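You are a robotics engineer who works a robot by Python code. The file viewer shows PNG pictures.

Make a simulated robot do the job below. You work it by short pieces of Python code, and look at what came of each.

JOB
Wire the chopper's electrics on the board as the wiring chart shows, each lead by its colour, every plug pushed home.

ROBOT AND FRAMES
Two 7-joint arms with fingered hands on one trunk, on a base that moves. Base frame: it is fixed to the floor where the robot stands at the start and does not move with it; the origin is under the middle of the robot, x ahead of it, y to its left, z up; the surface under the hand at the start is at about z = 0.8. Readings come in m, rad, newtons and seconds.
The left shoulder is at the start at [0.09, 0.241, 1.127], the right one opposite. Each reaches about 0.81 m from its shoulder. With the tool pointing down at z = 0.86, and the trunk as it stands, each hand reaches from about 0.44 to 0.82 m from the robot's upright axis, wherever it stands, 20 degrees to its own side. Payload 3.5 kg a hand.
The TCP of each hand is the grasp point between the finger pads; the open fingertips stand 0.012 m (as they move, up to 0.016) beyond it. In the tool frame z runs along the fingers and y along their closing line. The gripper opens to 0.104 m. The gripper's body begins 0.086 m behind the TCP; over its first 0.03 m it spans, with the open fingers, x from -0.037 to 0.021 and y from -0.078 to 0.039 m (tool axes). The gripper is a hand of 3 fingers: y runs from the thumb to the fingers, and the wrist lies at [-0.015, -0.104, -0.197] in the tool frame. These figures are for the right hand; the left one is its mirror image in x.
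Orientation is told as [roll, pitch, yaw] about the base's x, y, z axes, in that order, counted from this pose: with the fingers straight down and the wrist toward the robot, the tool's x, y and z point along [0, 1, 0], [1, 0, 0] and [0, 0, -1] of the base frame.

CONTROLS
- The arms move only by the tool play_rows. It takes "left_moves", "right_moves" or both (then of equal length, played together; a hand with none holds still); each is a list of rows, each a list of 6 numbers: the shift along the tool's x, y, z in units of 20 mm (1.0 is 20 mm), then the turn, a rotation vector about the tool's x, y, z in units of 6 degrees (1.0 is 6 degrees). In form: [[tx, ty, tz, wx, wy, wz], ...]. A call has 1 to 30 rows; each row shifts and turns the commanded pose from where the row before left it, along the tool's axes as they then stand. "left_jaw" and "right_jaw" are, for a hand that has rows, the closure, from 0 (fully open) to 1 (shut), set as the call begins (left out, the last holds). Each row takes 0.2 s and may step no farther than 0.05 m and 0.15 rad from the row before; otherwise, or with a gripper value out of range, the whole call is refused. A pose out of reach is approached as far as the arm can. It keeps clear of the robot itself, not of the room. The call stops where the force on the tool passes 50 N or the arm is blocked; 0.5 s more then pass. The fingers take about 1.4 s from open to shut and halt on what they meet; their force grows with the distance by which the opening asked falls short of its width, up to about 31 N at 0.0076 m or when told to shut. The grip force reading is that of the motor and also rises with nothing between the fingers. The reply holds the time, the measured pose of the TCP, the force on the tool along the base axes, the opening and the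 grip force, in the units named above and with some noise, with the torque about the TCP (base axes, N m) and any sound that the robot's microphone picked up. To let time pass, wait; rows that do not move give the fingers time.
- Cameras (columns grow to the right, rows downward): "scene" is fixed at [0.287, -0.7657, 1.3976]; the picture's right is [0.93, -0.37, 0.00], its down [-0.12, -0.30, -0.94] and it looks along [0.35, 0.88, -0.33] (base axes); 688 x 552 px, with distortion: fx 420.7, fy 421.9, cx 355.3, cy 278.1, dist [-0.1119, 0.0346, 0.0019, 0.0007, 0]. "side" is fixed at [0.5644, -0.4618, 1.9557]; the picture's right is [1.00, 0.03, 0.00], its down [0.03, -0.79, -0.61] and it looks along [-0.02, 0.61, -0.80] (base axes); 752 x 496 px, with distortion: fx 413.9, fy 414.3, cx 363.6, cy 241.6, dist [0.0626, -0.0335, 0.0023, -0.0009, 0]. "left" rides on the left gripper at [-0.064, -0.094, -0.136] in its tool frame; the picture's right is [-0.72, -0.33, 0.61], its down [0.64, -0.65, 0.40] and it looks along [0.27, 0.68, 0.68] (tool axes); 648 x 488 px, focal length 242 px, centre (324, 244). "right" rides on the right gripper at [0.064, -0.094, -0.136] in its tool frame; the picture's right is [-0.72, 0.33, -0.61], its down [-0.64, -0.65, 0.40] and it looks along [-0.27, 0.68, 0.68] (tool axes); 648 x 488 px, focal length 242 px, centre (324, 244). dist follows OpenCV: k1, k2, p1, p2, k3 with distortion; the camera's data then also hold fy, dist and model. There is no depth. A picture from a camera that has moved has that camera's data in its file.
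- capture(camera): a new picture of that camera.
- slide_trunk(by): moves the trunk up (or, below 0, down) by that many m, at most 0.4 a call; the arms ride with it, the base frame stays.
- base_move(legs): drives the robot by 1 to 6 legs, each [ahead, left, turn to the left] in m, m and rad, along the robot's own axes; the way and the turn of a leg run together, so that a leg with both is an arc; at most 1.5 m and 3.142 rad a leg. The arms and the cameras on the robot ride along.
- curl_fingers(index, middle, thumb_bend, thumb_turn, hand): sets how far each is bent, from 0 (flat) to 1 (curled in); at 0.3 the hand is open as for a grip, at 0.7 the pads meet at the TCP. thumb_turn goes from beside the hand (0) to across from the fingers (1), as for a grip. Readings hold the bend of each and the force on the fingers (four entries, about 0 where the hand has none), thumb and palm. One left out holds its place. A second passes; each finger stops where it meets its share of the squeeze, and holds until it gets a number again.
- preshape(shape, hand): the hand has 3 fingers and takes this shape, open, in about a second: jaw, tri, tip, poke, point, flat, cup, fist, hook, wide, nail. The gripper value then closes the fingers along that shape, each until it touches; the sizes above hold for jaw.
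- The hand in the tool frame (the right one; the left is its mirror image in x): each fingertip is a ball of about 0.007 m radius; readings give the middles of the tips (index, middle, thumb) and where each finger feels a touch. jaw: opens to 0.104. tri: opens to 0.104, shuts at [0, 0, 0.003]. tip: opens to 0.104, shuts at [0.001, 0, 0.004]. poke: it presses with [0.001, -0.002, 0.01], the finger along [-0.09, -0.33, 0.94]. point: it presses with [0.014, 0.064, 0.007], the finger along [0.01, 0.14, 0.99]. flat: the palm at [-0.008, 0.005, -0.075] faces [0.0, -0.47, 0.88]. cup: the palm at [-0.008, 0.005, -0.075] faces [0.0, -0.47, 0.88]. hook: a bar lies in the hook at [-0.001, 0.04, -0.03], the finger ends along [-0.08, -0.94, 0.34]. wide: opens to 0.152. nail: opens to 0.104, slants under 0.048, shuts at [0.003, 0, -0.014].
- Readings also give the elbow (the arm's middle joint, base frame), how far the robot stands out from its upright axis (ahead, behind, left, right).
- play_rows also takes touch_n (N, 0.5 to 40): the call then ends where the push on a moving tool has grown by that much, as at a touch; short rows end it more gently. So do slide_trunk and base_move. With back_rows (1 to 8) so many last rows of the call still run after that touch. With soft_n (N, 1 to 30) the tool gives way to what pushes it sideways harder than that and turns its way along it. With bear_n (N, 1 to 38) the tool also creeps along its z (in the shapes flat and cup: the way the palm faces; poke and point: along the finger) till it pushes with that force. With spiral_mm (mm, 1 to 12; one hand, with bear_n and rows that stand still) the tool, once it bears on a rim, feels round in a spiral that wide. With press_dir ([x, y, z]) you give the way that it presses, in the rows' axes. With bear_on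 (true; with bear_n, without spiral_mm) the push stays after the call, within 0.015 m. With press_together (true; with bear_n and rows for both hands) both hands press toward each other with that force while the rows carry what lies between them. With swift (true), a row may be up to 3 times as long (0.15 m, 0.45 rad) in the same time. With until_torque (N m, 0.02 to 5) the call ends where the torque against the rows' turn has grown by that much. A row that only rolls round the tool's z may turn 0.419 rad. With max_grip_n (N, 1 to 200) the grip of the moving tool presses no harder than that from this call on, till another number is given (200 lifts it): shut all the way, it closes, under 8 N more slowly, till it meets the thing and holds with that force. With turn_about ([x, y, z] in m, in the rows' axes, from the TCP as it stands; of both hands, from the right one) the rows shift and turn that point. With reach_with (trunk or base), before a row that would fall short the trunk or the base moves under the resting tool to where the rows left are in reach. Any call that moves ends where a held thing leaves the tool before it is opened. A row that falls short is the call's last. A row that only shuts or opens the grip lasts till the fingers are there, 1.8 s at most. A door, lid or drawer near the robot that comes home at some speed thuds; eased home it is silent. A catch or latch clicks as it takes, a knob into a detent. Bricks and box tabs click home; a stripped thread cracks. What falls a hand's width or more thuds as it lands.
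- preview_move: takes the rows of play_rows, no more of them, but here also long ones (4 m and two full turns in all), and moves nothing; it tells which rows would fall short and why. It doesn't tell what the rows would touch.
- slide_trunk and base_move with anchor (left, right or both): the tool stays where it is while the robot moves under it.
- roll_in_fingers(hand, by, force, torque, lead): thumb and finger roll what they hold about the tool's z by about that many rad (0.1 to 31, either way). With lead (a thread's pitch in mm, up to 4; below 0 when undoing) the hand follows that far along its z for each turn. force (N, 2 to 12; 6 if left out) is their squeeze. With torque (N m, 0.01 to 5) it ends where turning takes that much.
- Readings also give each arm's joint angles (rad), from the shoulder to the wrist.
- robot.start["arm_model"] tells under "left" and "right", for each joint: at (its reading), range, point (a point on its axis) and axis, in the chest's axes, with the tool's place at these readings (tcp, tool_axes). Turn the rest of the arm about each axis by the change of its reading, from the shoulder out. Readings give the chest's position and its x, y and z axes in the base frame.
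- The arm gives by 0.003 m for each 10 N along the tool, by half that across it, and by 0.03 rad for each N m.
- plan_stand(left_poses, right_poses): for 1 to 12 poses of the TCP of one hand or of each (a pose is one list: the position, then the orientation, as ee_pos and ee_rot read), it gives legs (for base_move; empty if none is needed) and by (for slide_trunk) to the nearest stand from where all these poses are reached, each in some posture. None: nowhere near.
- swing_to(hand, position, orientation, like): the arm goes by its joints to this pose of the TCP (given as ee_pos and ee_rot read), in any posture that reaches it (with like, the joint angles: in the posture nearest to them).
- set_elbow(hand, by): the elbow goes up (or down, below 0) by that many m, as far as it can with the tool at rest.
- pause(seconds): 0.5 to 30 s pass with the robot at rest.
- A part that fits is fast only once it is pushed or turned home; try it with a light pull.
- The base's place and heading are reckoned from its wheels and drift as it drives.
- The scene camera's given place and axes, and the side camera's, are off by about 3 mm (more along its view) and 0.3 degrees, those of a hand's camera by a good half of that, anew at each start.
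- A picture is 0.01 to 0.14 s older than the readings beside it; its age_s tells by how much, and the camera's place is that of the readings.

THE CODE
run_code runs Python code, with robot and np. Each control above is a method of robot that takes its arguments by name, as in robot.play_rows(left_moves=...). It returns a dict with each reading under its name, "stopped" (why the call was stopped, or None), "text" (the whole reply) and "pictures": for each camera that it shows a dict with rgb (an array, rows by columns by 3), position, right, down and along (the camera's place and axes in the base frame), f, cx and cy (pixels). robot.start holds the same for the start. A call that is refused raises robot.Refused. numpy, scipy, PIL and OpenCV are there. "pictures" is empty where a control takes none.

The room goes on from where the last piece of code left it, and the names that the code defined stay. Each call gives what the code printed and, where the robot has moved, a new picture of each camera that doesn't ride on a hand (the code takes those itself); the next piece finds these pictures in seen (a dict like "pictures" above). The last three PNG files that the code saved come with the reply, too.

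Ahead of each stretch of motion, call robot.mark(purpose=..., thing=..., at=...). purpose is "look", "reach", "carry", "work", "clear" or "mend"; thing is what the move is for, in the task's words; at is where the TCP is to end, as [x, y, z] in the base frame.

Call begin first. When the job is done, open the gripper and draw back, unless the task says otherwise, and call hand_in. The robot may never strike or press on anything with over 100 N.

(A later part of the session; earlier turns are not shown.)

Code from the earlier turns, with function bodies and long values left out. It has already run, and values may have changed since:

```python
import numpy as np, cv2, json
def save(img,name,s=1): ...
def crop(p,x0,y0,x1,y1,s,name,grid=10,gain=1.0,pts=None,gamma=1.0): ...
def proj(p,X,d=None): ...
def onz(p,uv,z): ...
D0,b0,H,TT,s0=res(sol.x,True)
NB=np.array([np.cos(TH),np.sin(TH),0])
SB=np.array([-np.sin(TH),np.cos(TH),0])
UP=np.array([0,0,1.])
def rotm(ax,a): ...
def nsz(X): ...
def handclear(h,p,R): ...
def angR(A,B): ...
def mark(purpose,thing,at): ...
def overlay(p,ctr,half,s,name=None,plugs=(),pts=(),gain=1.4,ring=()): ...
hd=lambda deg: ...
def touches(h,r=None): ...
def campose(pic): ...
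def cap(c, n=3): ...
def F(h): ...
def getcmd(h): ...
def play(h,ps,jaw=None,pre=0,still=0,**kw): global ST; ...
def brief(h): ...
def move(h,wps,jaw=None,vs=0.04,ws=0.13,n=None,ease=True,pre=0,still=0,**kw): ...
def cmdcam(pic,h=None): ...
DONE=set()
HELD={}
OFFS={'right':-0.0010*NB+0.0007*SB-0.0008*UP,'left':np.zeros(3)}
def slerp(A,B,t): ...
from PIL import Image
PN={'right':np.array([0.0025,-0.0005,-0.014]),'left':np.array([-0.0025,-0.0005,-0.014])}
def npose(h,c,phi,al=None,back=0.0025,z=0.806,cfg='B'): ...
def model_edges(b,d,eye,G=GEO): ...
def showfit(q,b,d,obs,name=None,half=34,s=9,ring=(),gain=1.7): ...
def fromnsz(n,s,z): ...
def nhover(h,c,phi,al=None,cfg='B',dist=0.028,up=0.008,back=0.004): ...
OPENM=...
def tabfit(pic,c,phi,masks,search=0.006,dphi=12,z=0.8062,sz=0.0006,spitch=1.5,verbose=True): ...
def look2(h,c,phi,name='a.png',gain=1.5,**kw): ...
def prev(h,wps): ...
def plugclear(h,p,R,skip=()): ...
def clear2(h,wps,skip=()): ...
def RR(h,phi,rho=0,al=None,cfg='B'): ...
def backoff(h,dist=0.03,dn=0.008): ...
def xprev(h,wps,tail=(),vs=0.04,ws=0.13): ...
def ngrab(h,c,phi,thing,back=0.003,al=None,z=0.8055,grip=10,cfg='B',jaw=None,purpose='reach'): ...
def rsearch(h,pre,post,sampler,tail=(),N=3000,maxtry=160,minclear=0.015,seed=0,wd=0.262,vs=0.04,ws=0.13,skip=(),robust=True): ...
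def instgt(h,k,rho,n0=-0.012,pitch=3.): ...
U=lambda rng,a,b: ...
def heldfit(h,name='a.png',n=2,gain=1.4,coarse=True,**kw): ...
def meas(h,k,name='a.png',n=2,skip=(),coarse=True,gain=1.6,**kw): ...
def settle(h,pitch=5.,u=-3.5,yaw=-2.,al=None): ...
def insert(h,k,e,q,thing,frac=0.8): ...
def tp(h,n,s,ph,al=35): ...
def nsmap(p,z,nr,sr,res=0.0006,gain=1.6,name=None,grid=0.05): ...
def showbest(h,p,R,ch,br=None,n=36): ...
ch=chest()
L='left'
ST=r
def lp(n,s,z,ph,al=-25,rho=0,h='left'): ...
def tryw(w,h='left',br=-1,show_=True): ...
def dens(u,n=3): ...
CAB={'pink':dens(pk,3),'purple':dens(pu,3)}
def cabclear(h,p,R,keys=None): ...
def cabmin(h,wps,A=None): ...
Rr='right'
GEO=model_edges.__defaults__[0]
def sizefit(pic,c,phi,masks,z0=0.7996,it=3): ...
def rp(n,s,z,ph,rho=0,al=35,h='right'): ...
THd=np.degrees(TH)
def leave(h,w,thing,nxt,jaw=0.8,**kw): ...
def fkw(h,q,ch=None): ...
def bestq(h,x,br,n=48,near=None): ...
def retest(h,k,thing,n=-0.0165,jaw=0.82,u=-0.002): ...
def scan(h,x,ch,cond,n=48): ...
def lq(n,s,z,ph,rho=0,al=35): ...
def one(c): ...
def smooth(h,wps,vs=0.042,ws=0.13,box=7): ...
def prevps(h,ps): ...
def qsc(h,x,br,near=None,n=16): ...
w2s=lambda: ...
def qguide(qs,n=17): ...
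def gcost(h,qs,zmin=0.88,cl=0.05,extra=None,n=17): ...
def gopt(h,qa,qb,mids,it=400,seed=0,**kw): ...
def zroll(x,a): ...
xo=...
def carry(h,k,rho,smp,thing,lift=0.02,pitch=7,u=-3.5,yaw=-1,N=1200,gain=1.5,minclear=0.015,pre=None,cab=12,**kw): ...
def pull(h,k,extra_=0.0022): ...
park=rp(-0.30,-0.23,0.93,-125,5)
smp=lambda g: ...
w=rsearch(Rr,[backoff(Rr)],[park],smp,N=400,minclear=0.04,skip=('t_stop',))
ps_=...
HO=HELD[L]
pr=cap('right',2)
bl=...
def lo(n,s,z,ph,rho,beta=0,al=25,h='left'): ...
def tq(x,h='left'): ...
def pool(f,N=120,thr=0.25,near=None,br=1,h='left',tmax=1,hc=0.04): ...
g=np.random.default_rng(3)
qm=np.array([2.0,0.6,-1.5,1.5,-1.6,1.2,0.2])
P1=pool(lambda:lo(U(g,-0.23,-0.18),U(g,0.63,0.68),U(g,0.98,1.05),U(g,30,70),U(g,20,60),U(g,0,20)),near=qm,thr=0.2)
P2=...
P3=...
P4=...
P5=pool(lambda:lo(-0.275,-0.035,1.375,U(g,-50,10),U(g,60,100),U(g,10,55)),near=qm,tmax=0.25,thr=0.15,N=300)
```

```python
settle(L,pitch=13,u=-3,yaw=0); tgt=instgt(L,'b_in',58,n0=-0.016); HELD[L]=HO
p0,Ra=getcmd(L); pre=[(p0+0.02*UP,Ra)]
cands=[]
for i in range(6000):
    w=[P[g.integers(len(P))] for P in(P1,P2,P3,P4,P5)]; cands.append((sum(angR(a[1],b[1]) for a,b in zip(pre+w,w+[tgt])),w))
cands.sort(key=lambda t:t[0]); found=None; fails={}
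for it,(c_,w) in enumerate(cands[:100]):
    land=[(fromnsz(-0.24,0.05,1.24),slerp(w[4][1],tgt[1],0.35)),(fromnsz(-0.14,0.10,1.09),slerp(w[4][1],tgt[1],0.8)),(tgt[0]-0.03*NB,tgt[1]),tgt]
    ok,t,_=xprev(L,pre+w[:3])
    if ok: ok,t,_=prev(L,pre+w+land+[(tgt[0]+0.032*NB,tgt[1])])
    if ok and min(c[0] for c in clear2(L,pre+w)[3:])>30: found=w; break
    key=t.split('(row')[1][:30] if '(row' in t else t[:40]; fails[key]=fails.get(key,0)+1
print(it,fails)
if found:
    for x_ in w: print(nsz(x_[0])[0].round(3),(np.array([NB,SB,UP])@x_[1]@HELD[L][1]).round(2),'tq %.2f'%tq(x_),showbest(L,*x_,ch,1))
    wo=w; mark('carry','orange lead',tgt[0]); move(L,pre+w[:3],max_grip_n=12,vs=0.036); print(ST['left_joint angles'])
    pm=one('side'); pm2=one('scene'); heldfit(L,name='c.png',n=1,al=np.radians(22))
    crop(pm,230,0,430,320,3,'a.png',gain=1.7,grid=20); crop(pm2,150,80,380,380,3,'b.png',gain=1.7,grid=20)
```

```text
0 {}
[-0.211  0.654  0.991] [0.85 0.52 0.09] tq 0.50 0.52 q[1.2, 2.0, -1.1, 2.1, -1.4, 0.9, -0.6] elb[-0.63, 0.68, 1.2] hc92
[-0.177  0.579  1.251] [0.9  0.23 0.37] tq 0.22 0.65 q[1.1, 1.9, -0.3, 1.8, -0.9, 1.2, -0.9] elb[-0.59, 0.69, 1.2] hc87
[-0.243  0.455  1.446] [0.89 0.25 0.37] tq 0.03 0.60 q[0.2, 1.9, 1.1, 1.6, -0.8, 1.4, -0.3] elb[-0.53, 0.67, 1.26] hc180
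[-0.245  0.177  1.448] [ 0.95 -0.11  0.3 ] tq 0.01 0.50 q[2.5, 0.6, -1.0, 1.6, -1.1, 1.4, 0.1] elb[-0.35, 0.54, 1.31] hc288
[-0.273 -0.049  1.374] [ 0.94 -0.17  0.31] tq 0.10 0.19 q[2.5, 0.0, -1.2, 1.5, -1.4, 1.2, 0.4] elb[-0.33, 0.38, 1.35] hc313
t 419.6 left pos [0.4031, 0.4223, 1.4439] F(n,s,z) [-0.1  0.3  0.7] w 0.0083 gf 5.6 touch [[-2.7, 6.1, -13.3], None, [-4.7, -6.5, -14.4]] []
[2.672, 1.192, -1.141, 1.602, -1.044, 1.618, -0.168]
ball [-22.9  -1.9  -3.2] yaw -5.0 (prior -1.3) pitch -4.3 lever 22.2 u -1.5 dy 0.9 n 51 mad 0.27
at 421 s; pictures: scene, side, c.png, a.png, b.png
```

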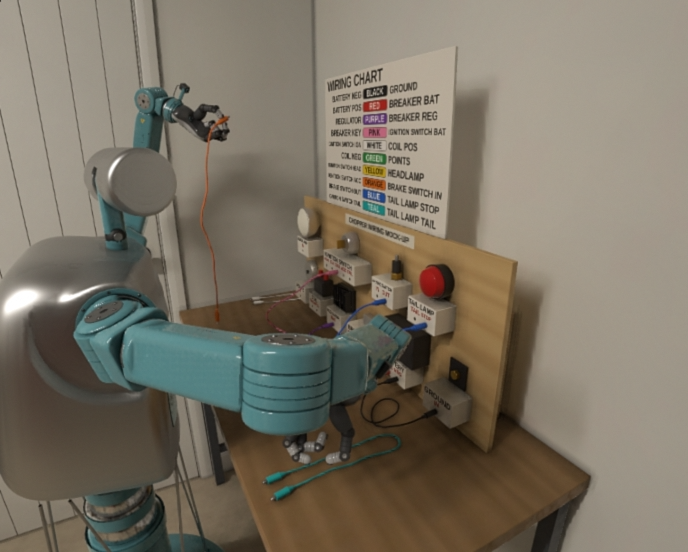

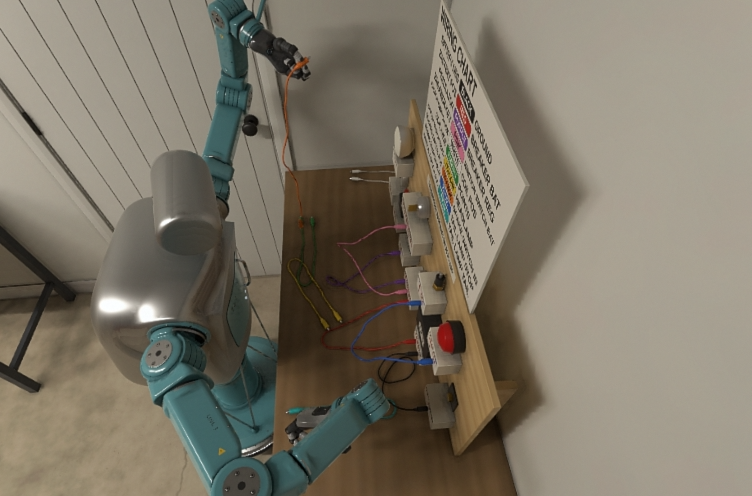

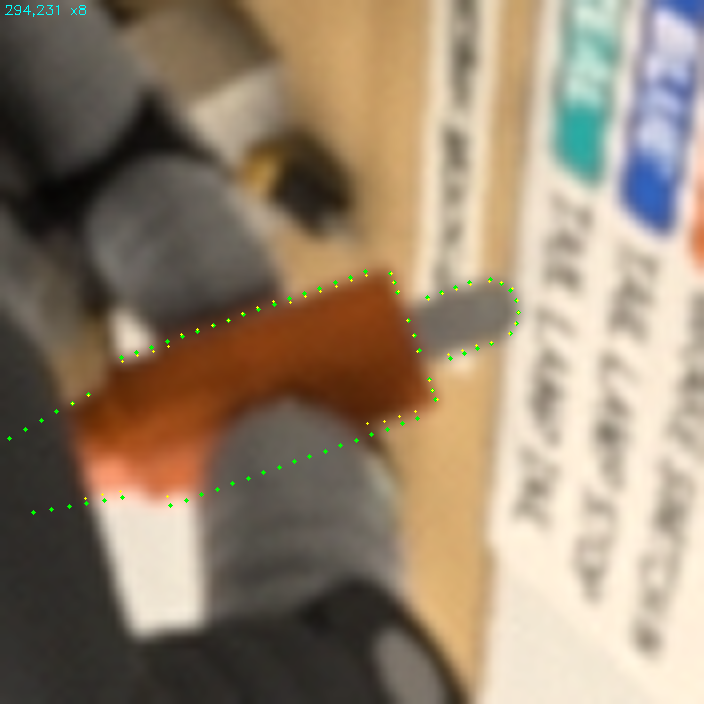

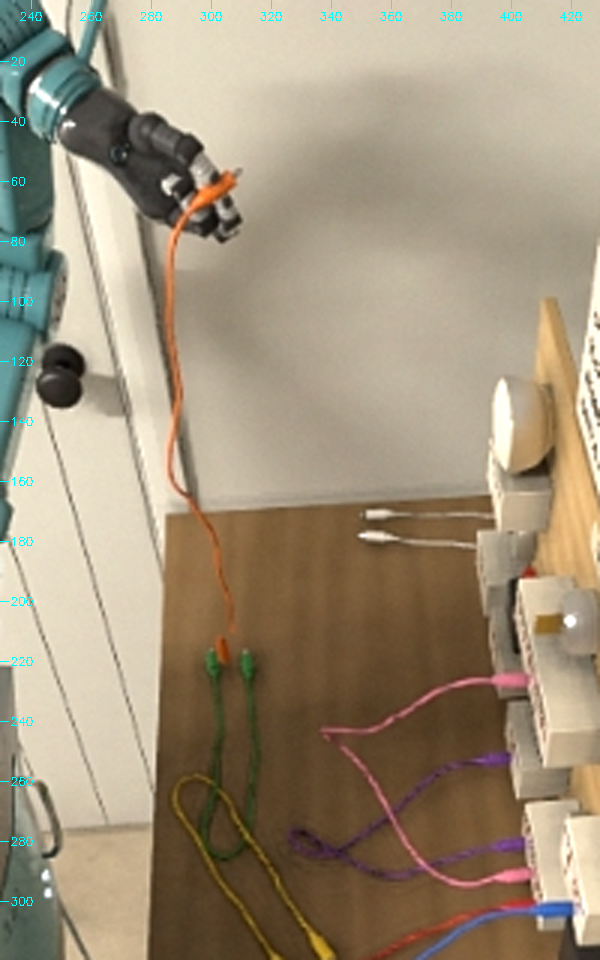

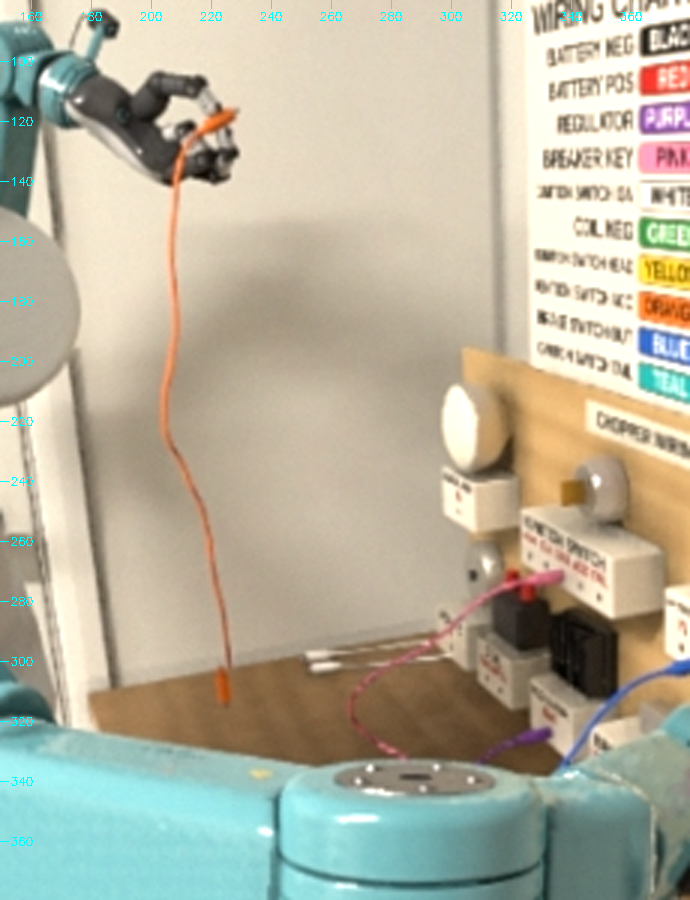

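```python
tgt=instgt(L,'b_in',60,n0=-0.016); w=wo
land=[(fromnsz(-0.262,0.06,1.25),slerp(w[4][1],tgt[1],0.25)),(fromnsz(-0.17,0.115,1.11),slerp(w[4][1],tgt[1],0.65)),(tgt[0]-0.035*NB+0.004*UP,tgt[1]),tgt]
ps=smooth(L,w[3:]); ok1=prevps(L,ps); ok2=prev(L,w[3:]+land+[(tgt[0]+0.032*NB,tgt[1])]); print(ok1,ok2,cabmin(L,land,A=w[4]),len(ps))
if ok1[0] and ok2[0]:
    r=play(L,ps,max_grip_n=12); brief(L)
    if not r['stopped'] and touches(L) is not None and xprev(L,land,[(tgt[0]+0.032*NB,tgt[1])],vs=0.033)[0]:
        move(L,land,vs=0.033,max_grip_n=12); print(ST['left_joint angles'])
        e,q,o=meas(L,'b_in',gain=1.6,al=np.radians(25))
    ps_=cap('side'); nsmap(ps_,0.805,(-0.42,0.08),(-0.25,0.35),res=0.0006,gain=1.7,name='b.png')
```

```text
(True, 'every row is in reach') (True, 'every row is in reach', 24) 23 20
t 428.3 left pos [0.4316, -0.0829, 1.3738] F(n,s,z) [-0.1  0.4 -0.7] w 0.0084 gf 5.5 touch [[-2.9, 6.0, -13.7], None, [-3.7, -6.7, -14.3]] []
t 432.5 left pos [0.6522, 0.0701, 1.0278] F(n,s,z) [ 0.7 -0.2 -0.7] w 0.0078 gf 5.2 touch [[-3.1, 5.7, -14.6], None, [-3.8, -6.9, -15.4]] []
[2.117, 0.15, -1.792, 1.379, -1.374, 1.077, 0.056]
no holes seen
ball [-24.2  -4.5  -3.9] yaw -7.5 (prior -1.4) pitch -2.8 lever 23.1 u -0.0 dy 0.3 n 51 mad 0.23 
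ball-hole [-15.1  -0.2   3.4] axis s,z deg [-2.8  1.3]
at 433 s; pictures: scene, side, a.png, b.png
```

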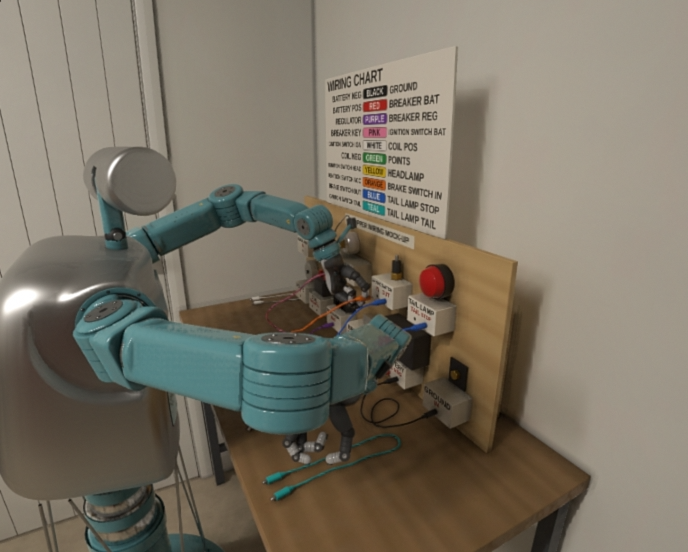

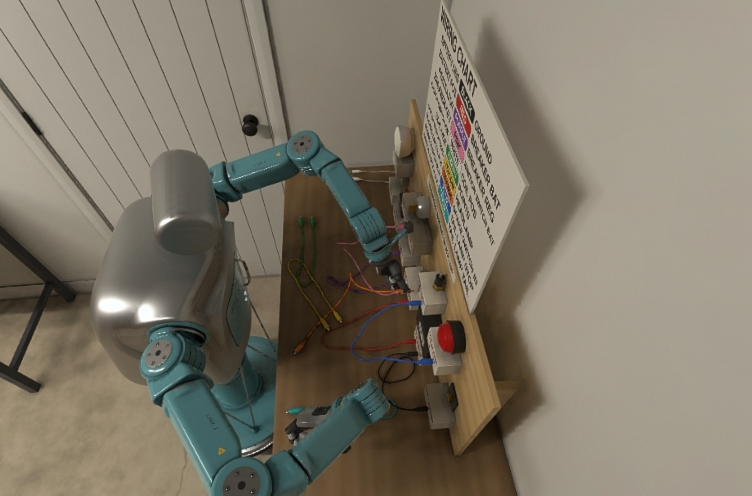

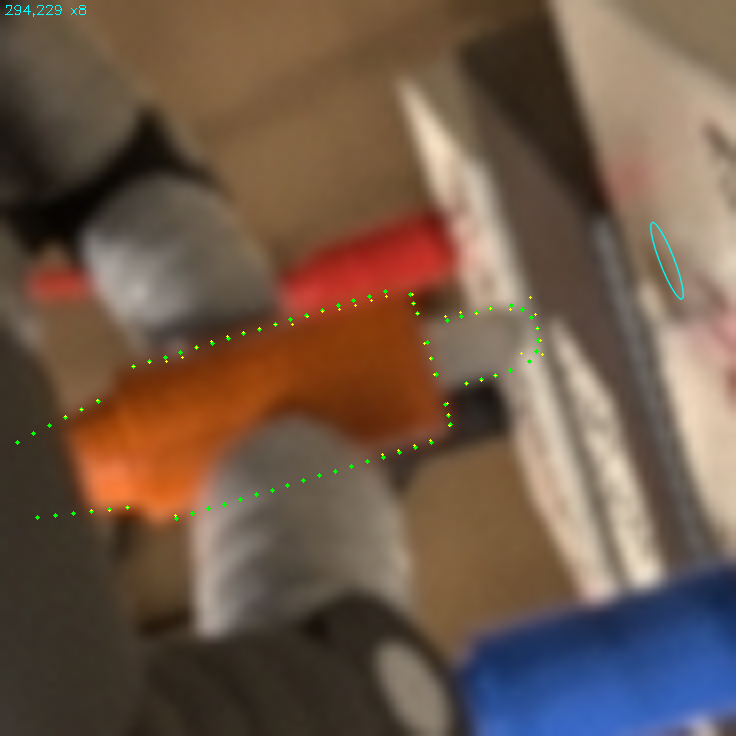

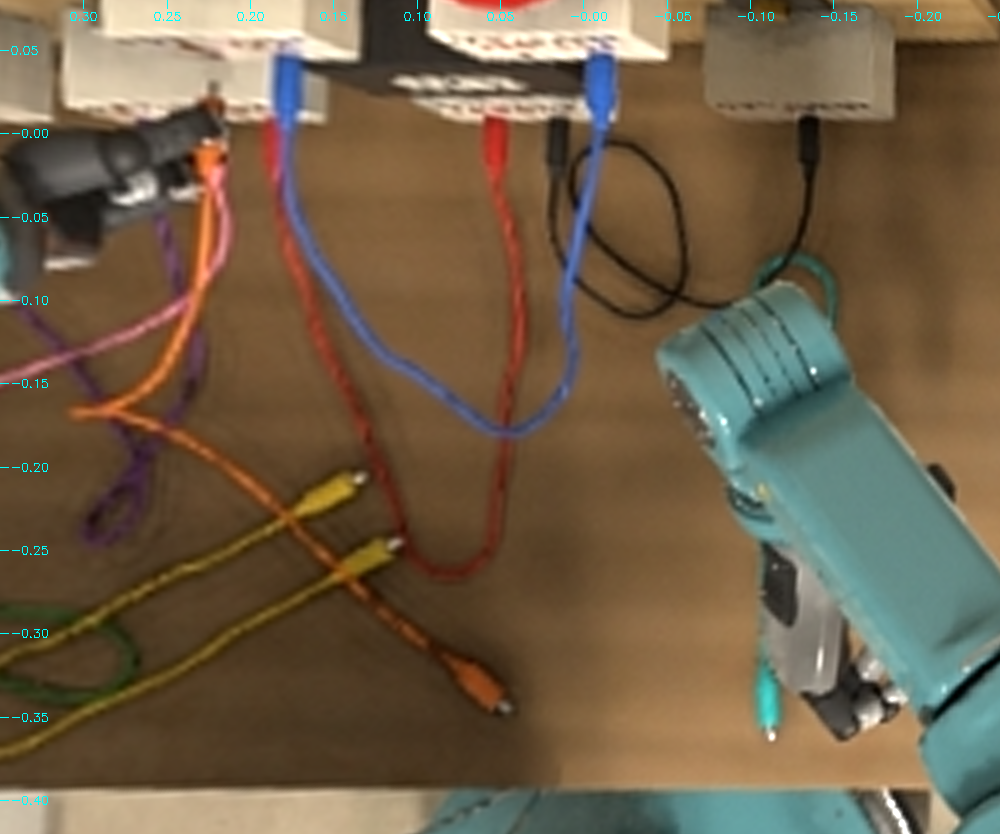

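```python
pic=cap(L,4); qL=cmdcam(pic); qL['position']=0.6*(qL['position']+OFFS[L])+0.4*(np.array(pic['position'])+0.5*OFFS[L])
print('meas-cmd',((nsz(campose(pic)[0])-nsz(getcmd(L)[0]))*1e3).round(1),np.degrees(angR(campose(pic)[1],getcmd(L)[1])))
def drawplugs(q,ks,x0,y0,x1,y1,s,name,gain=1.4,rings=()):
    a=cv2.resize(np.clip(q['rgb'][y0:y1,x0:x1]*gain,0,255).astype(np.uint8),None,fx=s,fy=s,interpolation=cv2.INTER_CUBIC); eye=np.array(q['position'])
    f=lambda u:(int((u[0]-x0+0.5)*s),int((u[1]-y0+0.5)*s))
    for k in ks:
        P,N,T=model_edges(H[k]+(GEO['BALL']-GEO['LB'])*NB,NB,eye)
        for u in proj(q,P[T==0]): cv2.circle(a,f(u),1,(0,255,0),-1)
    for k in rings:
        for t in np.linspace(0,2*np.pi,24): cv2.circle(a,f(proj(q,H[k]+0.003*(np.cos(t)*SB+np.sin(t)*UP))[0]),1,(0,255,255),-1)
    if name: Image.fromarray(a).save(name)
    return a
drawplugs(qL,['b_out','t_stop','bat_pos','bat_neg','k_bat'],290,190,470,400,5,'a.png',rings=['b_in','t_tail'])
pc_=cap('scene',6); ps_=cap('side',6); p_,R_=campose(qL); bw=p_+R_@HELD[L][0]
a=overlay(pc_,H['b_in']-0.01*NB,20,18,None,pts=[bw],ring=[H['b_in']],gain=1.5); b=overlay(ps_,H['b_in']-0.01*NB,20,18,None,pts=[bw],ring=[H['b_in']],gain=1.3)
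Image.fromarray(np.hstack([a,b])).save('b.png')
```

```text
meas-cmd [[ 0.2 -0.3  1.8]] 0.4005915585670218
at 433 s; pictures: a.png, b.png
```

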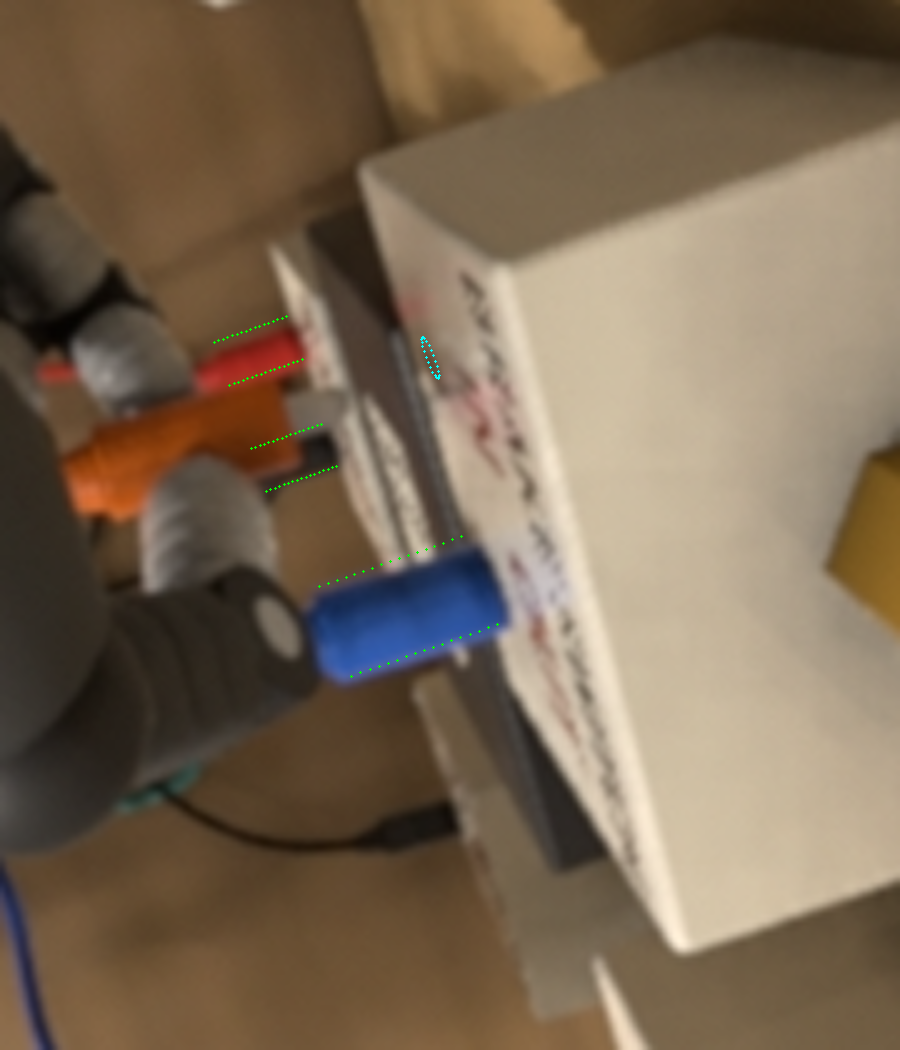

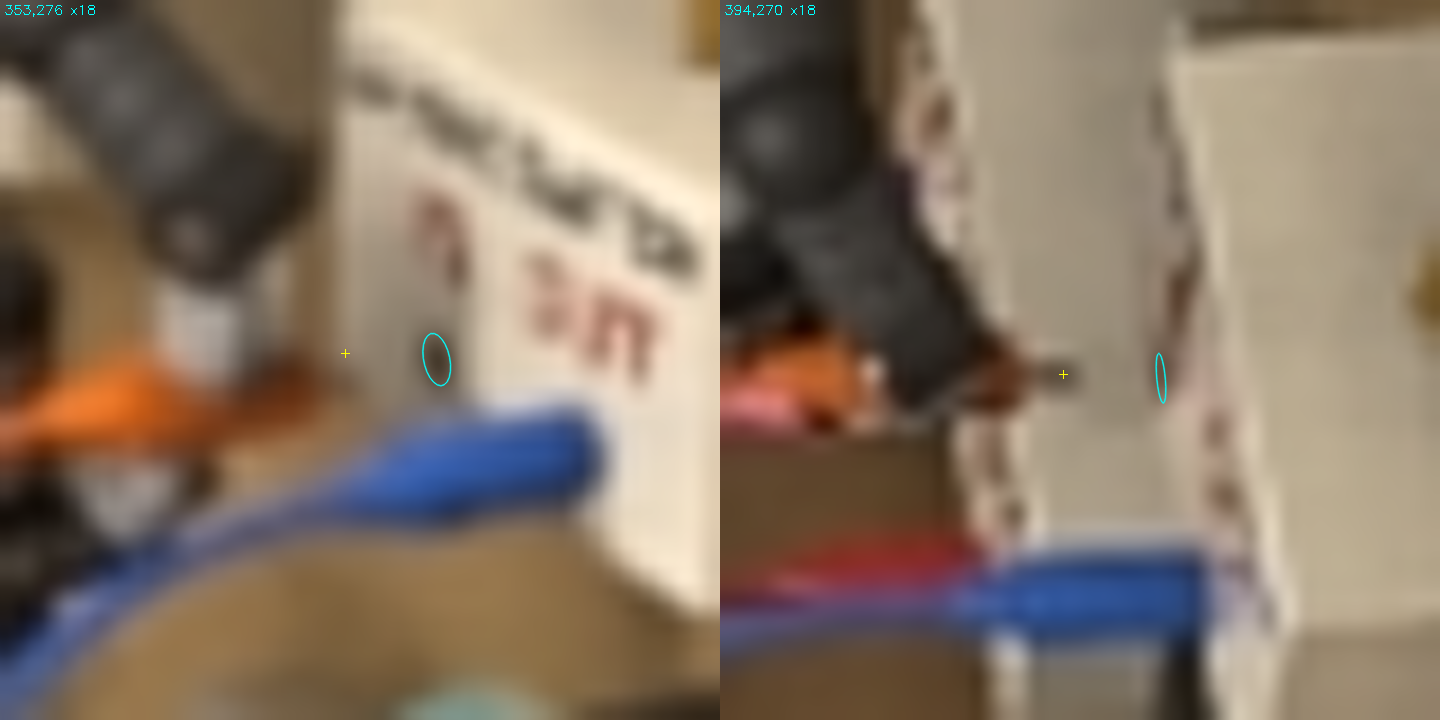

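```python
def axis_off(pic,b,d,aa,colf,half=0.014):
    """sideways offset (m) of a plug's coloured body from the line through b along d, at the stations aa"""
    eye=np.array(pic['position']); v=b-eye; nrm=np.cross(d,v); nrm/=np.linalg.norm(nrm); tt=np.linspace(-half,half,57); out=[]
    for a in aa:
        uv=proj(pic,b+a*d+tt[:,None]*nrm).astype(np.float32); c=cv2.remap(pic['rgb'].astype(np.float32),uv[None,:,0],uv[None,:,1],cv2.INTER_CUBIC)[0]
        w=colf(c); w=np.clip(w-0.35*w.max()-0.65*np.percentile(w,20),0,None); out.append((w*tt).sum()/w.sum())
    return np.array(out),nrm
fblue=lambda c:(c[:,2]-c[:,0])/(c.sum(1)+30)
forange=lambda c:(c[:,0]-0.75*c[:,1]-0.9*c[:,2])/(c.sum(1)+30)
bb=H['b_out']+0.0068*NB; dw=R_@HELD[L][1]
for nm,pic_ in(('left',qL),('scene',pc_),('side',ps_)):
    ob,nb=axis_off(pic_,bb,NB,-np.array([0.010,0.014,0.018,0.022,0.026,0.030]),fblue); print(nm,'blue',(ob*1e3).round(1),(np.array([NB,SB,UP])@nb).round(2))
    oo,no=axis_off(pic_,bw,dw,-np.array([0.009,0.011,0.013,0.03,0.033,0.036,0.039]),forange); print(nm,'orange',(oo*1e3).round(1),(np.array([NB,SB,UP])@no).round(2))
```

```text
left blue [-1.8 -2.  -1.9 -1.7 -1.3 -1. ] [-0.    0.81 -0.58]
left orange [4.5 4.  3.9 0.5 0.3 0.6 1. ] [ 0.05  0.9  -0.44]
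scene blue [-0.  -0.   0.3  0.6  0.7  0.5] [-0.    0.43  0.9 ]
scene orange [-4.  -4.5 -5.1 -1.3 -0.6 -0.6 -0.4] [-0.    0.41  0.91]
side blue [0.6 1.3 1.6 1.6 1.6 1.5] [0.   0.88 0.47]
side orange [ 0.   0.6  1.3  1.1 -0.4  4.1  4.8] [0.03 0.86 0.5 ]
at 433 s; pictures: none, as the robot has not moved
```

```python
t_=-0.0015*NB+0.0007*SB-0.0019*UP; q=dict(qL); q['position']=qL['position']+t_
p_,R_=campose(q); e=(nsz(p_+R_@HELD[L][0])-nsz(H['b_in']))[0]; print(e*1e3)
OFFS[L]=-0.002*NB+0.0004*SB-0.0012*UP
ok=insert(L,'b_in',e,q,'orange lead'); print(ok,DONE)
```

```text
[-15.83160867   0.23168145   1.67579081]
clear 6.1 19.5 every row is in reach
t 434.6 left pos [0.6704, 0.0715, 1.0258] F(n,s,z) [-1.5 -0.3  1.1] w 0.0074 gf 10.9 touch [[-3.9, 6.8, -15.5], None, [-3.7, -6.3, -14.1]] []
   ff [5.3, 0.0, 0.0, 0.0, 6.1, 0.0]
t 435.8 left pos [0.6813, 0.071, 1.0253] F(n,s,z) [-14.4  -1.9  -0.2] w 0.0064 gf 30.0 touch [[-3.1, 6.8, -14.1], None, [-2.7, -6.0, -14.0]] ['heard: snap']
{'h': 'left', 'k': 'b_in', 'cmd': array([-5.3,  0.7,  1. ]), 'meas': array([-11.3,   0.1,   1.3]), 'F': array([-14.4,  -1.9,  -0.2])}
t 436.7 left pos [0.6792, 0.0725, 1.0263] F(n,s,z) [ 1.1 -1.9 -0.2] w 0.0049 gf 11.5 touch [[-2.5, 5.7, -13.7], None, [-3.2, -6.4, -13.9]] []
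{'h': 'left', 'k': 'b_in', 'cmd': array([-13.3,  -0.8,   0.7]), 'meas': array([-12.6,  -1.2,   1.4]), 'F': array([ 1.1, -1.9, -0.2])}
t 437.6 left pos [0.6771, 0.0712, 1.0268] F(n,s,z) [ 3.7 -1.   0.7] w 0.0059 gf 14.4 touch [[-2.8, 6.2, -13.7], None, [-3.3, -7.6, -14.9]] []
{'h': 'left', 'k': 'b_in', 'cmd': array([-14.4,  -0.8,   1. ]), 'meas': array([-14.3,  -0.5,   1.5]), 'F': array([ 3.7, -1. ,  0.7])}
held True
True {'k_bat', 'bat_pos', 'k_reg', 'i_bat', 'ground', 'bat_neg', 't_stop', 'k_key', 'b_in', 'reg', 'b_out'}
at 438 s; pictures: scene, side, a.png
```

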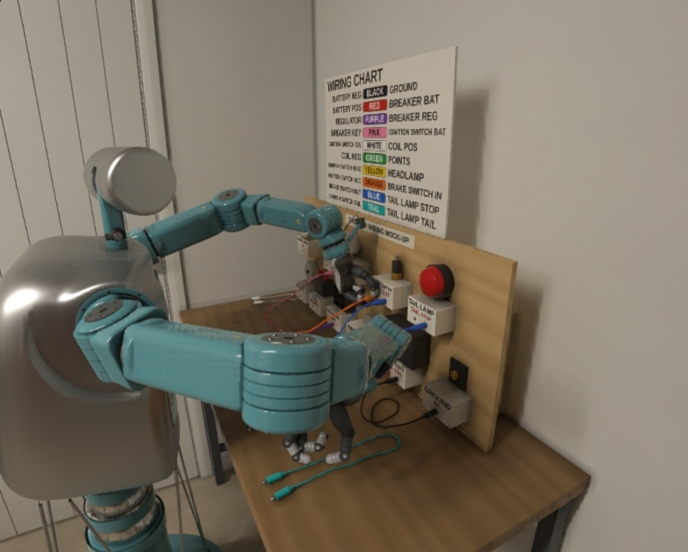

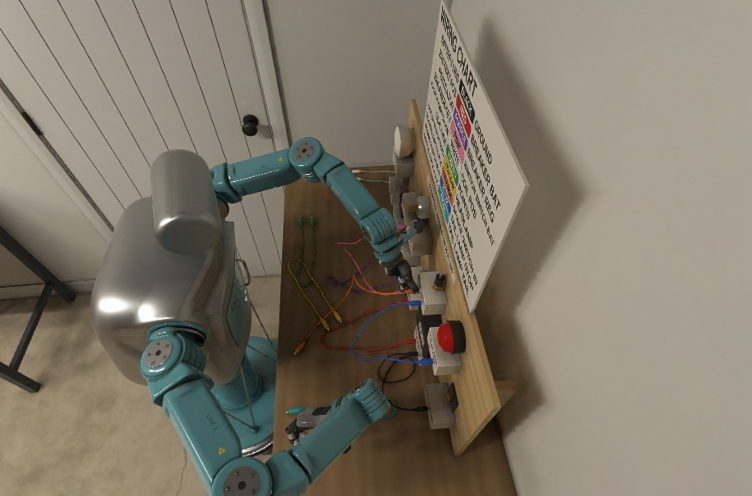

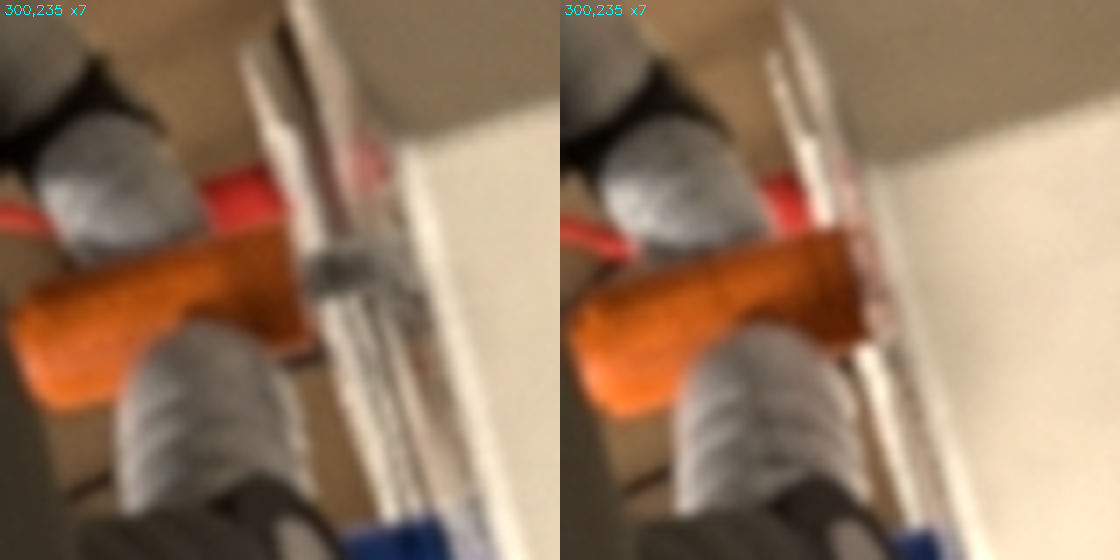

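```python
for al_ in(35,25,15,5,-5):
    x_=tp(L,-0.118,0.746,-6,al_)[1]; print('rev',al_,scan(L,x_,ch,lambda q:q[5]>0 and q[0]>0.3),'|',scan(L,x_,ch,lambda q:q[5]<0),'hc',round(handclear(L,x_[0]+0.02*UP,x_[1])*1e3))
for n_,s_,ph_ in((-0.17,0.52,100),(-0.15,0.55,120),(-0.11,0.60,150),(-0.13,0.58,135)):
    for al_ in(20,0,-20):
        x_=tp(L,n_,s_,ph_,al_)[1]; print('set',n_,s_,ph_,al_,scan(L,x_,ch,lambda q:q[5]>0 and q[2]<0.5),'hc',round(handclear(L,x_[0]+0.03*UP,x_[1])*1e3))
for n_,s_,ph_ in((-0.17,0.52,-80),(-0.15,0.55,-60),(-0.11,0.60,-30),(-0.2,0.48,-45),(-0.2,0.48,-75),(-0.12,0.5,-30),(-0.12,0.5,0)):
    x_=tp(L,n_,s_,ph_,35)[1]; print('pick',n_,s_,ph_,scan(L,x_,ch,lambda q:q[5]>0 and q[0]>0.3),'|',scan(L,x_,ch,lambda q:q[5]<0))
```

```text
rev 35 0.09 [1.81, 1.4, -2.27, 1.67, -2.77, 0.84, -0.41] | 0.69 [0.12, 0.88, 0.13, 1.67, 0.22, -1.09, 1.81] hc 21
rev 25 0.35 [1.7, -0.05, 2.06, 1.62, 2.51, 0.61, 2.55] | 0.68 [0.27, 0.8, 0.14, 1.62, 0.2, -1.3, 1.57] hc 21
rev 15 0.33 [0.9, -0.01, 0.99, 1.54, 2.49, 1.21, -2.67] | 0.57 [0.42, 0.89, -0.05, 1.54, 0.27, -1.44, 1.55] hc 21
rev 5 0.41 [0.84, 0.12, 0.77, 1.43, 2.46, 1.38, -2.54] | 0.49 [0.67, 1.03, -0.45, 1.43, 0.44, -1.51, 1.61] hc 21
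rev -5 0.54 [1.73, 1.1, -2.02, 1.28, -2.11, 1.3, -1.3] | 0.54 [1.73, 1.1, -2.02, 1.28, 1.03, -1.3, 1.84] hc 21
set -0.17 0.52 100 20 0.13 [1.85, 0.52, -2.41, 1.15, -0.97, 1.62, 0.68] hc 23
set -0.17 0.52 100 0 0.12 [1.89, 0.66, -2.4, 1.18, -0.83, 1.53, 0.39] hc 15
set -0.17 0.52 100 -20 0.22 [1.78, 0.82, -2.2, 1.1, -0.76, 1.59, 0.12] hc 26
set -0.15 0.55 120 20 -0.14 [1.74, 0.46, -2.47, 0.71, -0.73, 1.73, 0.65] hc -25
set -0.15 0.55 120 0 0.02 [1.84, 0.65, -2.48, 0.91, -0.59, 1.56, 0.44] hc 0
set -0.15 0.55 120 -20 0.30 [1.72, 0.87, -2.13, 0.95, -0.66, 1.56, 0.25] hc 31
set -0.11 0.6 150 20 none hc -36
set -0.11 0.6 150 0 none hc 24
set -0.11 0.6 150 -20 0.32 [1.25, 0.88, -1.03, 0.67, -1.2, 1.68, 0.64] hc 31
set -0.13 0.58 135 20 none hc -34
set -0.13 0.58 135 0 0.02 [1.34, 0.66, -1.02, 0.53, -1.6, 1.96, 0.64] hc 1
set -0.13 0.58 135 -20 0.42 [1.64, 0.88, -2.02, 0.77, -0.61, 1.56, 0.35] hc 31
pick -0.17 0.52 -80 0.34 [1.75, -0.06, 2.22, 1.9, 2.36, 1.66, 1.45] | 0.69 [-0.12, 0.91, 0.21, 1.9, 1.27, -0.82, 0.39]
pick -0.15 0.55 -60 0.28 [1.77, -0.1, 2.25, 1.97, 2.58, 1.5, 1.64] | 0.64 [-0.11, 0.77, 0.26, 1.97, 0.84, -0.87, 0.83]
pick -0.11 0.6 -30 0.00 [1.9, -0.11, 2.41, 1.94, 2.86, 1.01, 1.8] | 0.66 [0.06, 0.84, 0.03, 1.94, 0.28, -1.04, 1.64]
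pick -0.2 0.48 -45 none | 0.26 [-0.14, 0.14, 0.33, 2.35, 0.27, -1.2, 0.85]
pick -0.2 0.48 -75 0.24 [1.78, -0.16, 2.31, 2.14, 2.48, 1.68, 1.37] | 0.48 [-0.04, 0.3, 0.48, 2.14, 0.89, -1.31, 0.28]
pick -0.12 0.5 -30 none | 0.48 [0.14, 0.68, -0.18, 2.13, 0.03, -1.28, 1.75]
pick -0.12 0.5 0 0.27 [1.72, 0.86, -2.2, 2.04, -2.59, 1.61, 0.12] | 0.24 [0.36, 0.52, -0.41, 2.04, -0.29, -1.77, 2.13]
at 438 s; pictures: none, as the robot has not moved
```

```python
ps_=cap('side'); cw=fromnsz(-0.119,0.746,0.806); phw=-8+THd; alw=np.radians(-3)
hvw=nhover(L,cw,phw,al=alw,up=0.012,back=0.0)
smp=lambda g:[lq(U(g,-0.16,-0.09),U(g,0.22,0.32),U(g,1.08,1.15),U(g,-15,10),U(g,35,60),U(g,15,35)),lq(U(g,-0.2,-0.12),U(g,0.55,0.68),U(g,0.95,1.05),U(g,-15,15),U(g,5,35),U(g,0,20))]
pre=[backoff(L)]
w=rsearch(L,pre,[hvw],smp,tail=[npose(L,cw,phw,alw)],N=600,minclear=0.03,skip=('b_in',))
if w:
    print(clear2(L,w,skip=('b_in',)),cabmin(L,w[1:],A=w[0]))
    if cabmin(L,w[1:],A=w[0])>20:
        leave(L,w,'orange lead','white lead',jaw=0.81)
        pic=cap(L,3); q=cmdcam(pic); q['position']=q['position']+np.array([0,0,OFFS[L][2]+0.001])
        cw2,phw2,(b_,d_),ob_=tabfit(q,cw,phw+180,[OPENM[L]],search=0.011); p_,R_=campose(q); showfit(q,R_.T@(b_-p_)-0.015*R_.T@d_*0,R_.T@d_,ob_,'a.png',half=70,s=5,gain=1.2); print(nsz(cw2),phw2-THd)
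        ps_=cap('side'); nsmap(ps_,0.805,(-0.42,0.08),(-0.25,0.35),res=0.0006,gain=1.7,name='b.png')
```

```text
try 1 rows 21 [([-0.111, 0.271, 1.072], [-5.0, 44.0]), ([-0.125, 0.566, 0.946], [-12.0, 27.0])]
[(5, 19), (15, 31), (34, 56), (60, 90), (75, 79), (90, 68), (96, 69), (102, 74), (109, 91), (109, 99), (111, 99), (97, 99), (77, 99), (62, 99), (54, 99), (50, 99), (48, 99), (45, 99), (43, 99), (42, 99), (49, 99), (41, 99)] 41
t 443.3 left pos [0.4902, 0.7277, 0.8305] F(n,s,z) [ 0.4 -1.   0.4] w 0.0203 gf 0.0 touch None []
[1.943, 1.145, -2.169, 1.368, -2.07, 1.299, -1.332]
plug [0.5005 0.7207 0.8062] phi 189.8 pitch -0.0 n 55 mad 0.56
[[-0.10988687  0.74162924  0.80618185]] 183.1143219490808
at 443 s; pictures: scene, side, a.png, b.png
```

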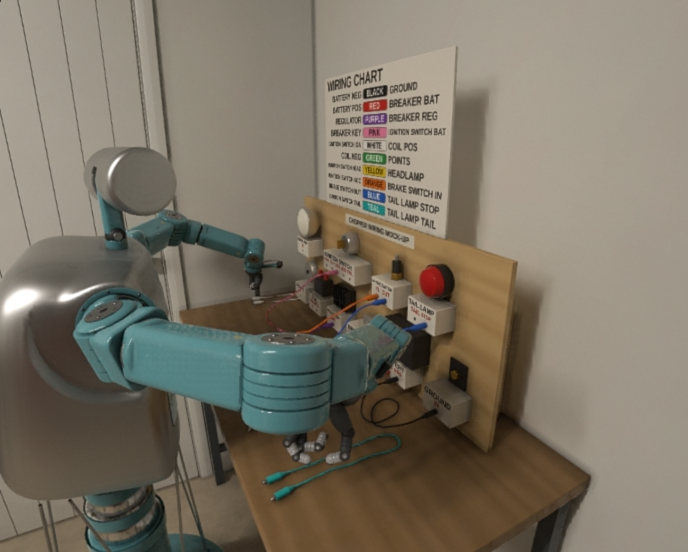

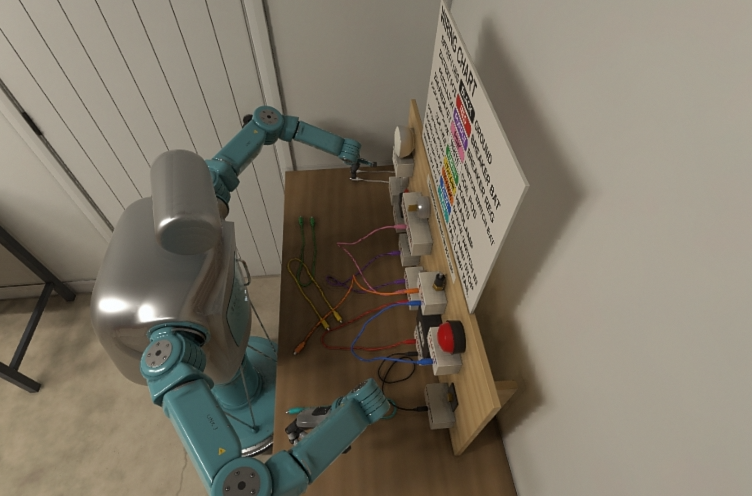

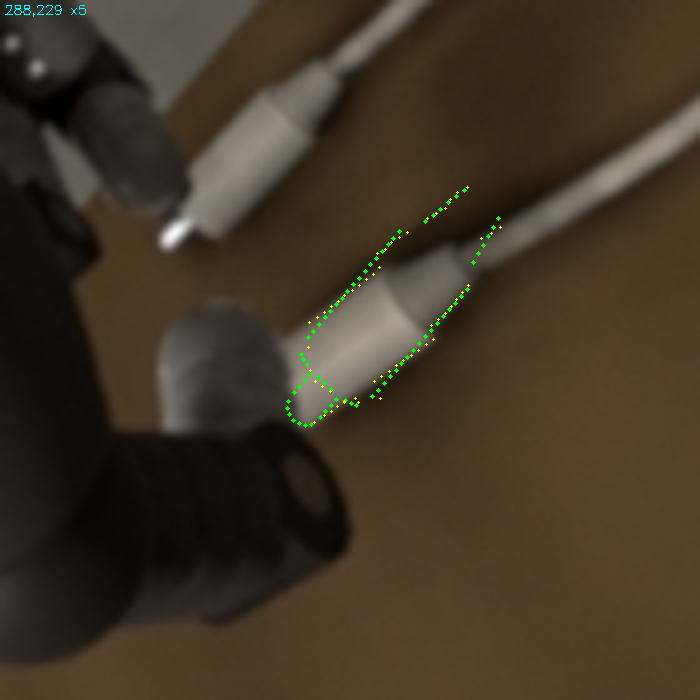

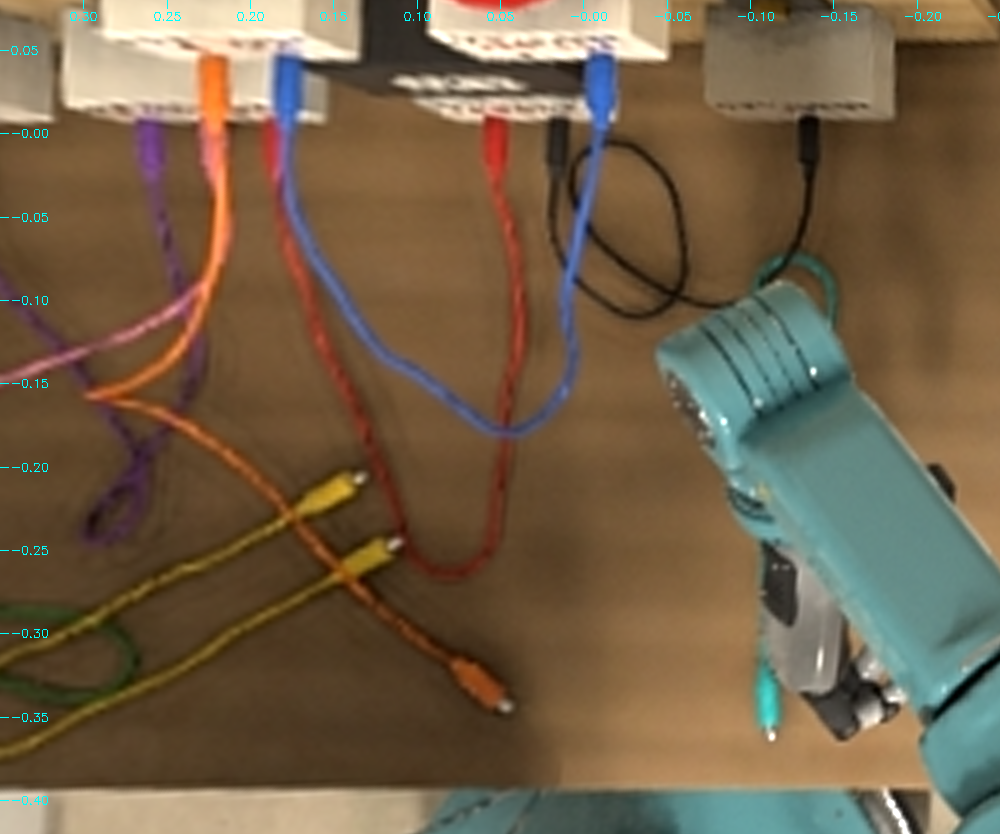

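```python
co=fromnsz(-0.332,0.061,0.8062); pho=-135+THd
for al_ in(35,30,26):
    x_=npose(Rr,co,pho,np.radians(al_)); h_=nhover(Rr,co,pho,al=np.radians(al_),up=0.012); print(al_,showbest(Rr,*x_,ch,1),cabclear(Rr,*x_),cabclear(Rr,*h_))
alo=np.radians(30); hv=nhover(Rr,co,pho,al=alo,up=0.012,dist=0.024)
smp=lambda g:[rp(U(g,-0.37,-0.32),U(g,-0.12,-0.02),U(g,0.86,0.93),U(g,-150,-120),U(g,-5,15),U(g,15,35))]
def rs2(h,pre,post,smp,cab=15,N=400,skipfirst=0,**kw):
    """rsearch over the samples that also keep off the wired loops"""
    g=np.random.default_rng(5); A=pre[-1] if pre else getcmd(h); good=[]
    for i in range(N):
        v=smp(g)
        if cabmin(h,v+[post[0]],A=A)>=cab: good.append(v)
        if len(good)>=60: break
    print(len(good),'keep off the loops')
    if not good: return None
    it=iter(good); return rsearch(h,pre,post,lambda g:next(it),N=len(good),**kw)
w=rs2(Rr,[],[hv],smp,cab=12,tail=[npose(Rr,co,pho,alo)],minclear=0.03)
if w:
    mark('reach','orange lead',hv[0]); move(Rr,w,jaw=0.79); print(ST['right_joint angles'])
    co2,pho2,q=look2(Rr,co,pho,gain=1.8,search=0.009); xo=sizefit(q,co2,pho2,[OPENM[Rr]])
    save(np.clip(q['rgb']*1.4,0,255).astype(np.uint8),'b.png',2)
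```

```text
35 0.58 q[1.6, 0.3, -2.0, 1.6, -0.9, 1.3, 2.0] elb[-0.25, -0.16, 1.07] hc1 {'pink': 114, 'purple': 166, 'blue': -10} {'pink': 114, 'purple': 164, 'blue': 0}
30 0.64 q[1.5, 0.4, -1.8, 1.7, -1.0, 1.4, 2.1] elb[-0.27, -0.18, 1.05] hc1 {'pink': 128, 'purple': 172, 'blue': -3} {'pink': 127, 'purple': 174, 'blue': 9}
26 0.70 q[1.5, 0.5, -1.8, 1.7, -1.0, 1.3, 2.1] elb[-0.27, -0.19, 1.06] hc1 {'pink': 140, 'purple': 178, 'blue': 5} {'pink': 137, 'purple': 181, 'blue': 18}
0 keep off the loops
at 443 s; pictures: none, as the robot has not moved
```

```python
HB=HELD[Rr]
for lean in(28,22,16,10):
    for rho in(50,65,78):
        settle(Rr,pitch=35-lean,u=-3,yaw=0); x_=instgt(Rr,'i_acc',rho,n0=0.007); print(lean,rho,scan(Rr,x_,ch,lambda q:q[5]>0),'hc %.0f pc %.0f'%(handclear(Rr,*x_)*1e3,plugclear(Rr,*x_)*1e3),cabclear(Rr,*x_))
    HELD[Rr]=HB
alo=np.radians(29); hv=nhover(Rr,co,pho,al=alo,up=0.012,dist=0.024)
w=rs2(Rr,[],[hv],smp,cab=3,tail=[npose(Rr,co,pho,alo)],minclear=0.03)
if w:
    mark('reach','orange lead',hv[0]); move(Rr,w,jaw=0.79); print(ST['right_joint angles'])
    co2,pho2,q=look2(Rr,co,pho,gain=1.8,search=0.009); xo=sizefit(q,co2,pho2,[OPENM[Rr]])
    save(np.clip(q['rgb']*1.4,0,255).astype(np.uint8),'b.png',2)
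```

```text
28 50 0.34 [1.96, -0.06, -1.58, 1.12, -1.69, 1.35, -0.02] hc 10 pc 20 {'pink': 29, 'purple': 167, 'blue': 122}
28 65 0.50 [1.91, 0.1, -1.57, 1.31, -1.68, 1.11, 0.09] hc 8 pc 25 {'pink': 35, 'purple': 159, 'blue': 112}
28 78 0.61 [1.82, 0.21, -1.52, 1.42, -1.73, 0.91, 0.15] hc 9 pc 30 {'pink': 40, 'purple': 153, 'blue': 105}
22 50 0.33 [1.97, -0.07, -1.58, 1.03, -1.58, 1.35, -0.18] hc 9 pc 20 {'pink': 30, 'purple': 167, 'blue': 119}
22 65 0.50 [1.92, 0.09, -1.57, 1.23, -1.54, 1.1, -0.1] hc 7 pc 26 {'pink': 36, 'purple': 159, 'blue': 108}
22 78 0.52 [1.52, 0.12, -1.06, 1.35, -1.93, 1.23, -0.13] hc 8 pc 30 {'pink': 40, 'purple': 154, 'blue': 98}
16 50 0.30 [1.91, -0.1, -1.46, 0.92, -1.59, 1.44, -0.34] hc 8 pc 20 {'pink': 30, 'purple': 167, 'blue': 118}
16 65 0.48 [1.92, 0.08, -1.58, 1.14, -1.41, 1.12, -0.29] hc 6 pc 26 {'pink': 36, 'purple': 160, 'blue': 106}
16 78 0.37 [1.37, -0.02, -0.73, 1.26, -2.09, 1.46, -0.39] hc 7 pc 30 {'pink': 41, 'purple': 154, 'blue': 92}
10 50 0.25 [1.92, -0.15, -1.45, 0.77, -1.52, 1.49, -0.52] hc 7 pc 21 {'pink': 31, 'purple': 167, 'blue': 117}
10 65 0.45 [1.92, 0.05, -1.58, 1.02, -1.28, 1.17, -0.48] hc 5 pc 26 {'pink': 37, 'purple': 160, 'blue': 105}
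10 78 0.22 [1.37, -0.09, -0.61, 1.15, -2.1, 1.54, -0.57] hc 4 pc 30 {'pink': 41, 'purple': 154, 'blue': 89}
60 keep off the loops
try 1 rows 10 [([-0.333, -0.093, 0.857], [-122.0, 4.0])]
t 445.7 right pos [0.3639, 0.0311, 0.8249] F(n,s,z) [-0.1 -0.1 -0.4] w 0.0227 gf 0.1 touch None []
[1.682, 0.386, -1.913, 1.71, -0.876, 1.325, 2.058]
plug [0.3594 0.0157 0.8062] phi -124.8 pitch -0.3 n 51 mad 0.13
RB 6.57 pin 6.25 [-0.3321  0.0572  0.    ] phi -131.2 51 0.28
at 446 s; pictures: scene, side, a.png, b.png
```

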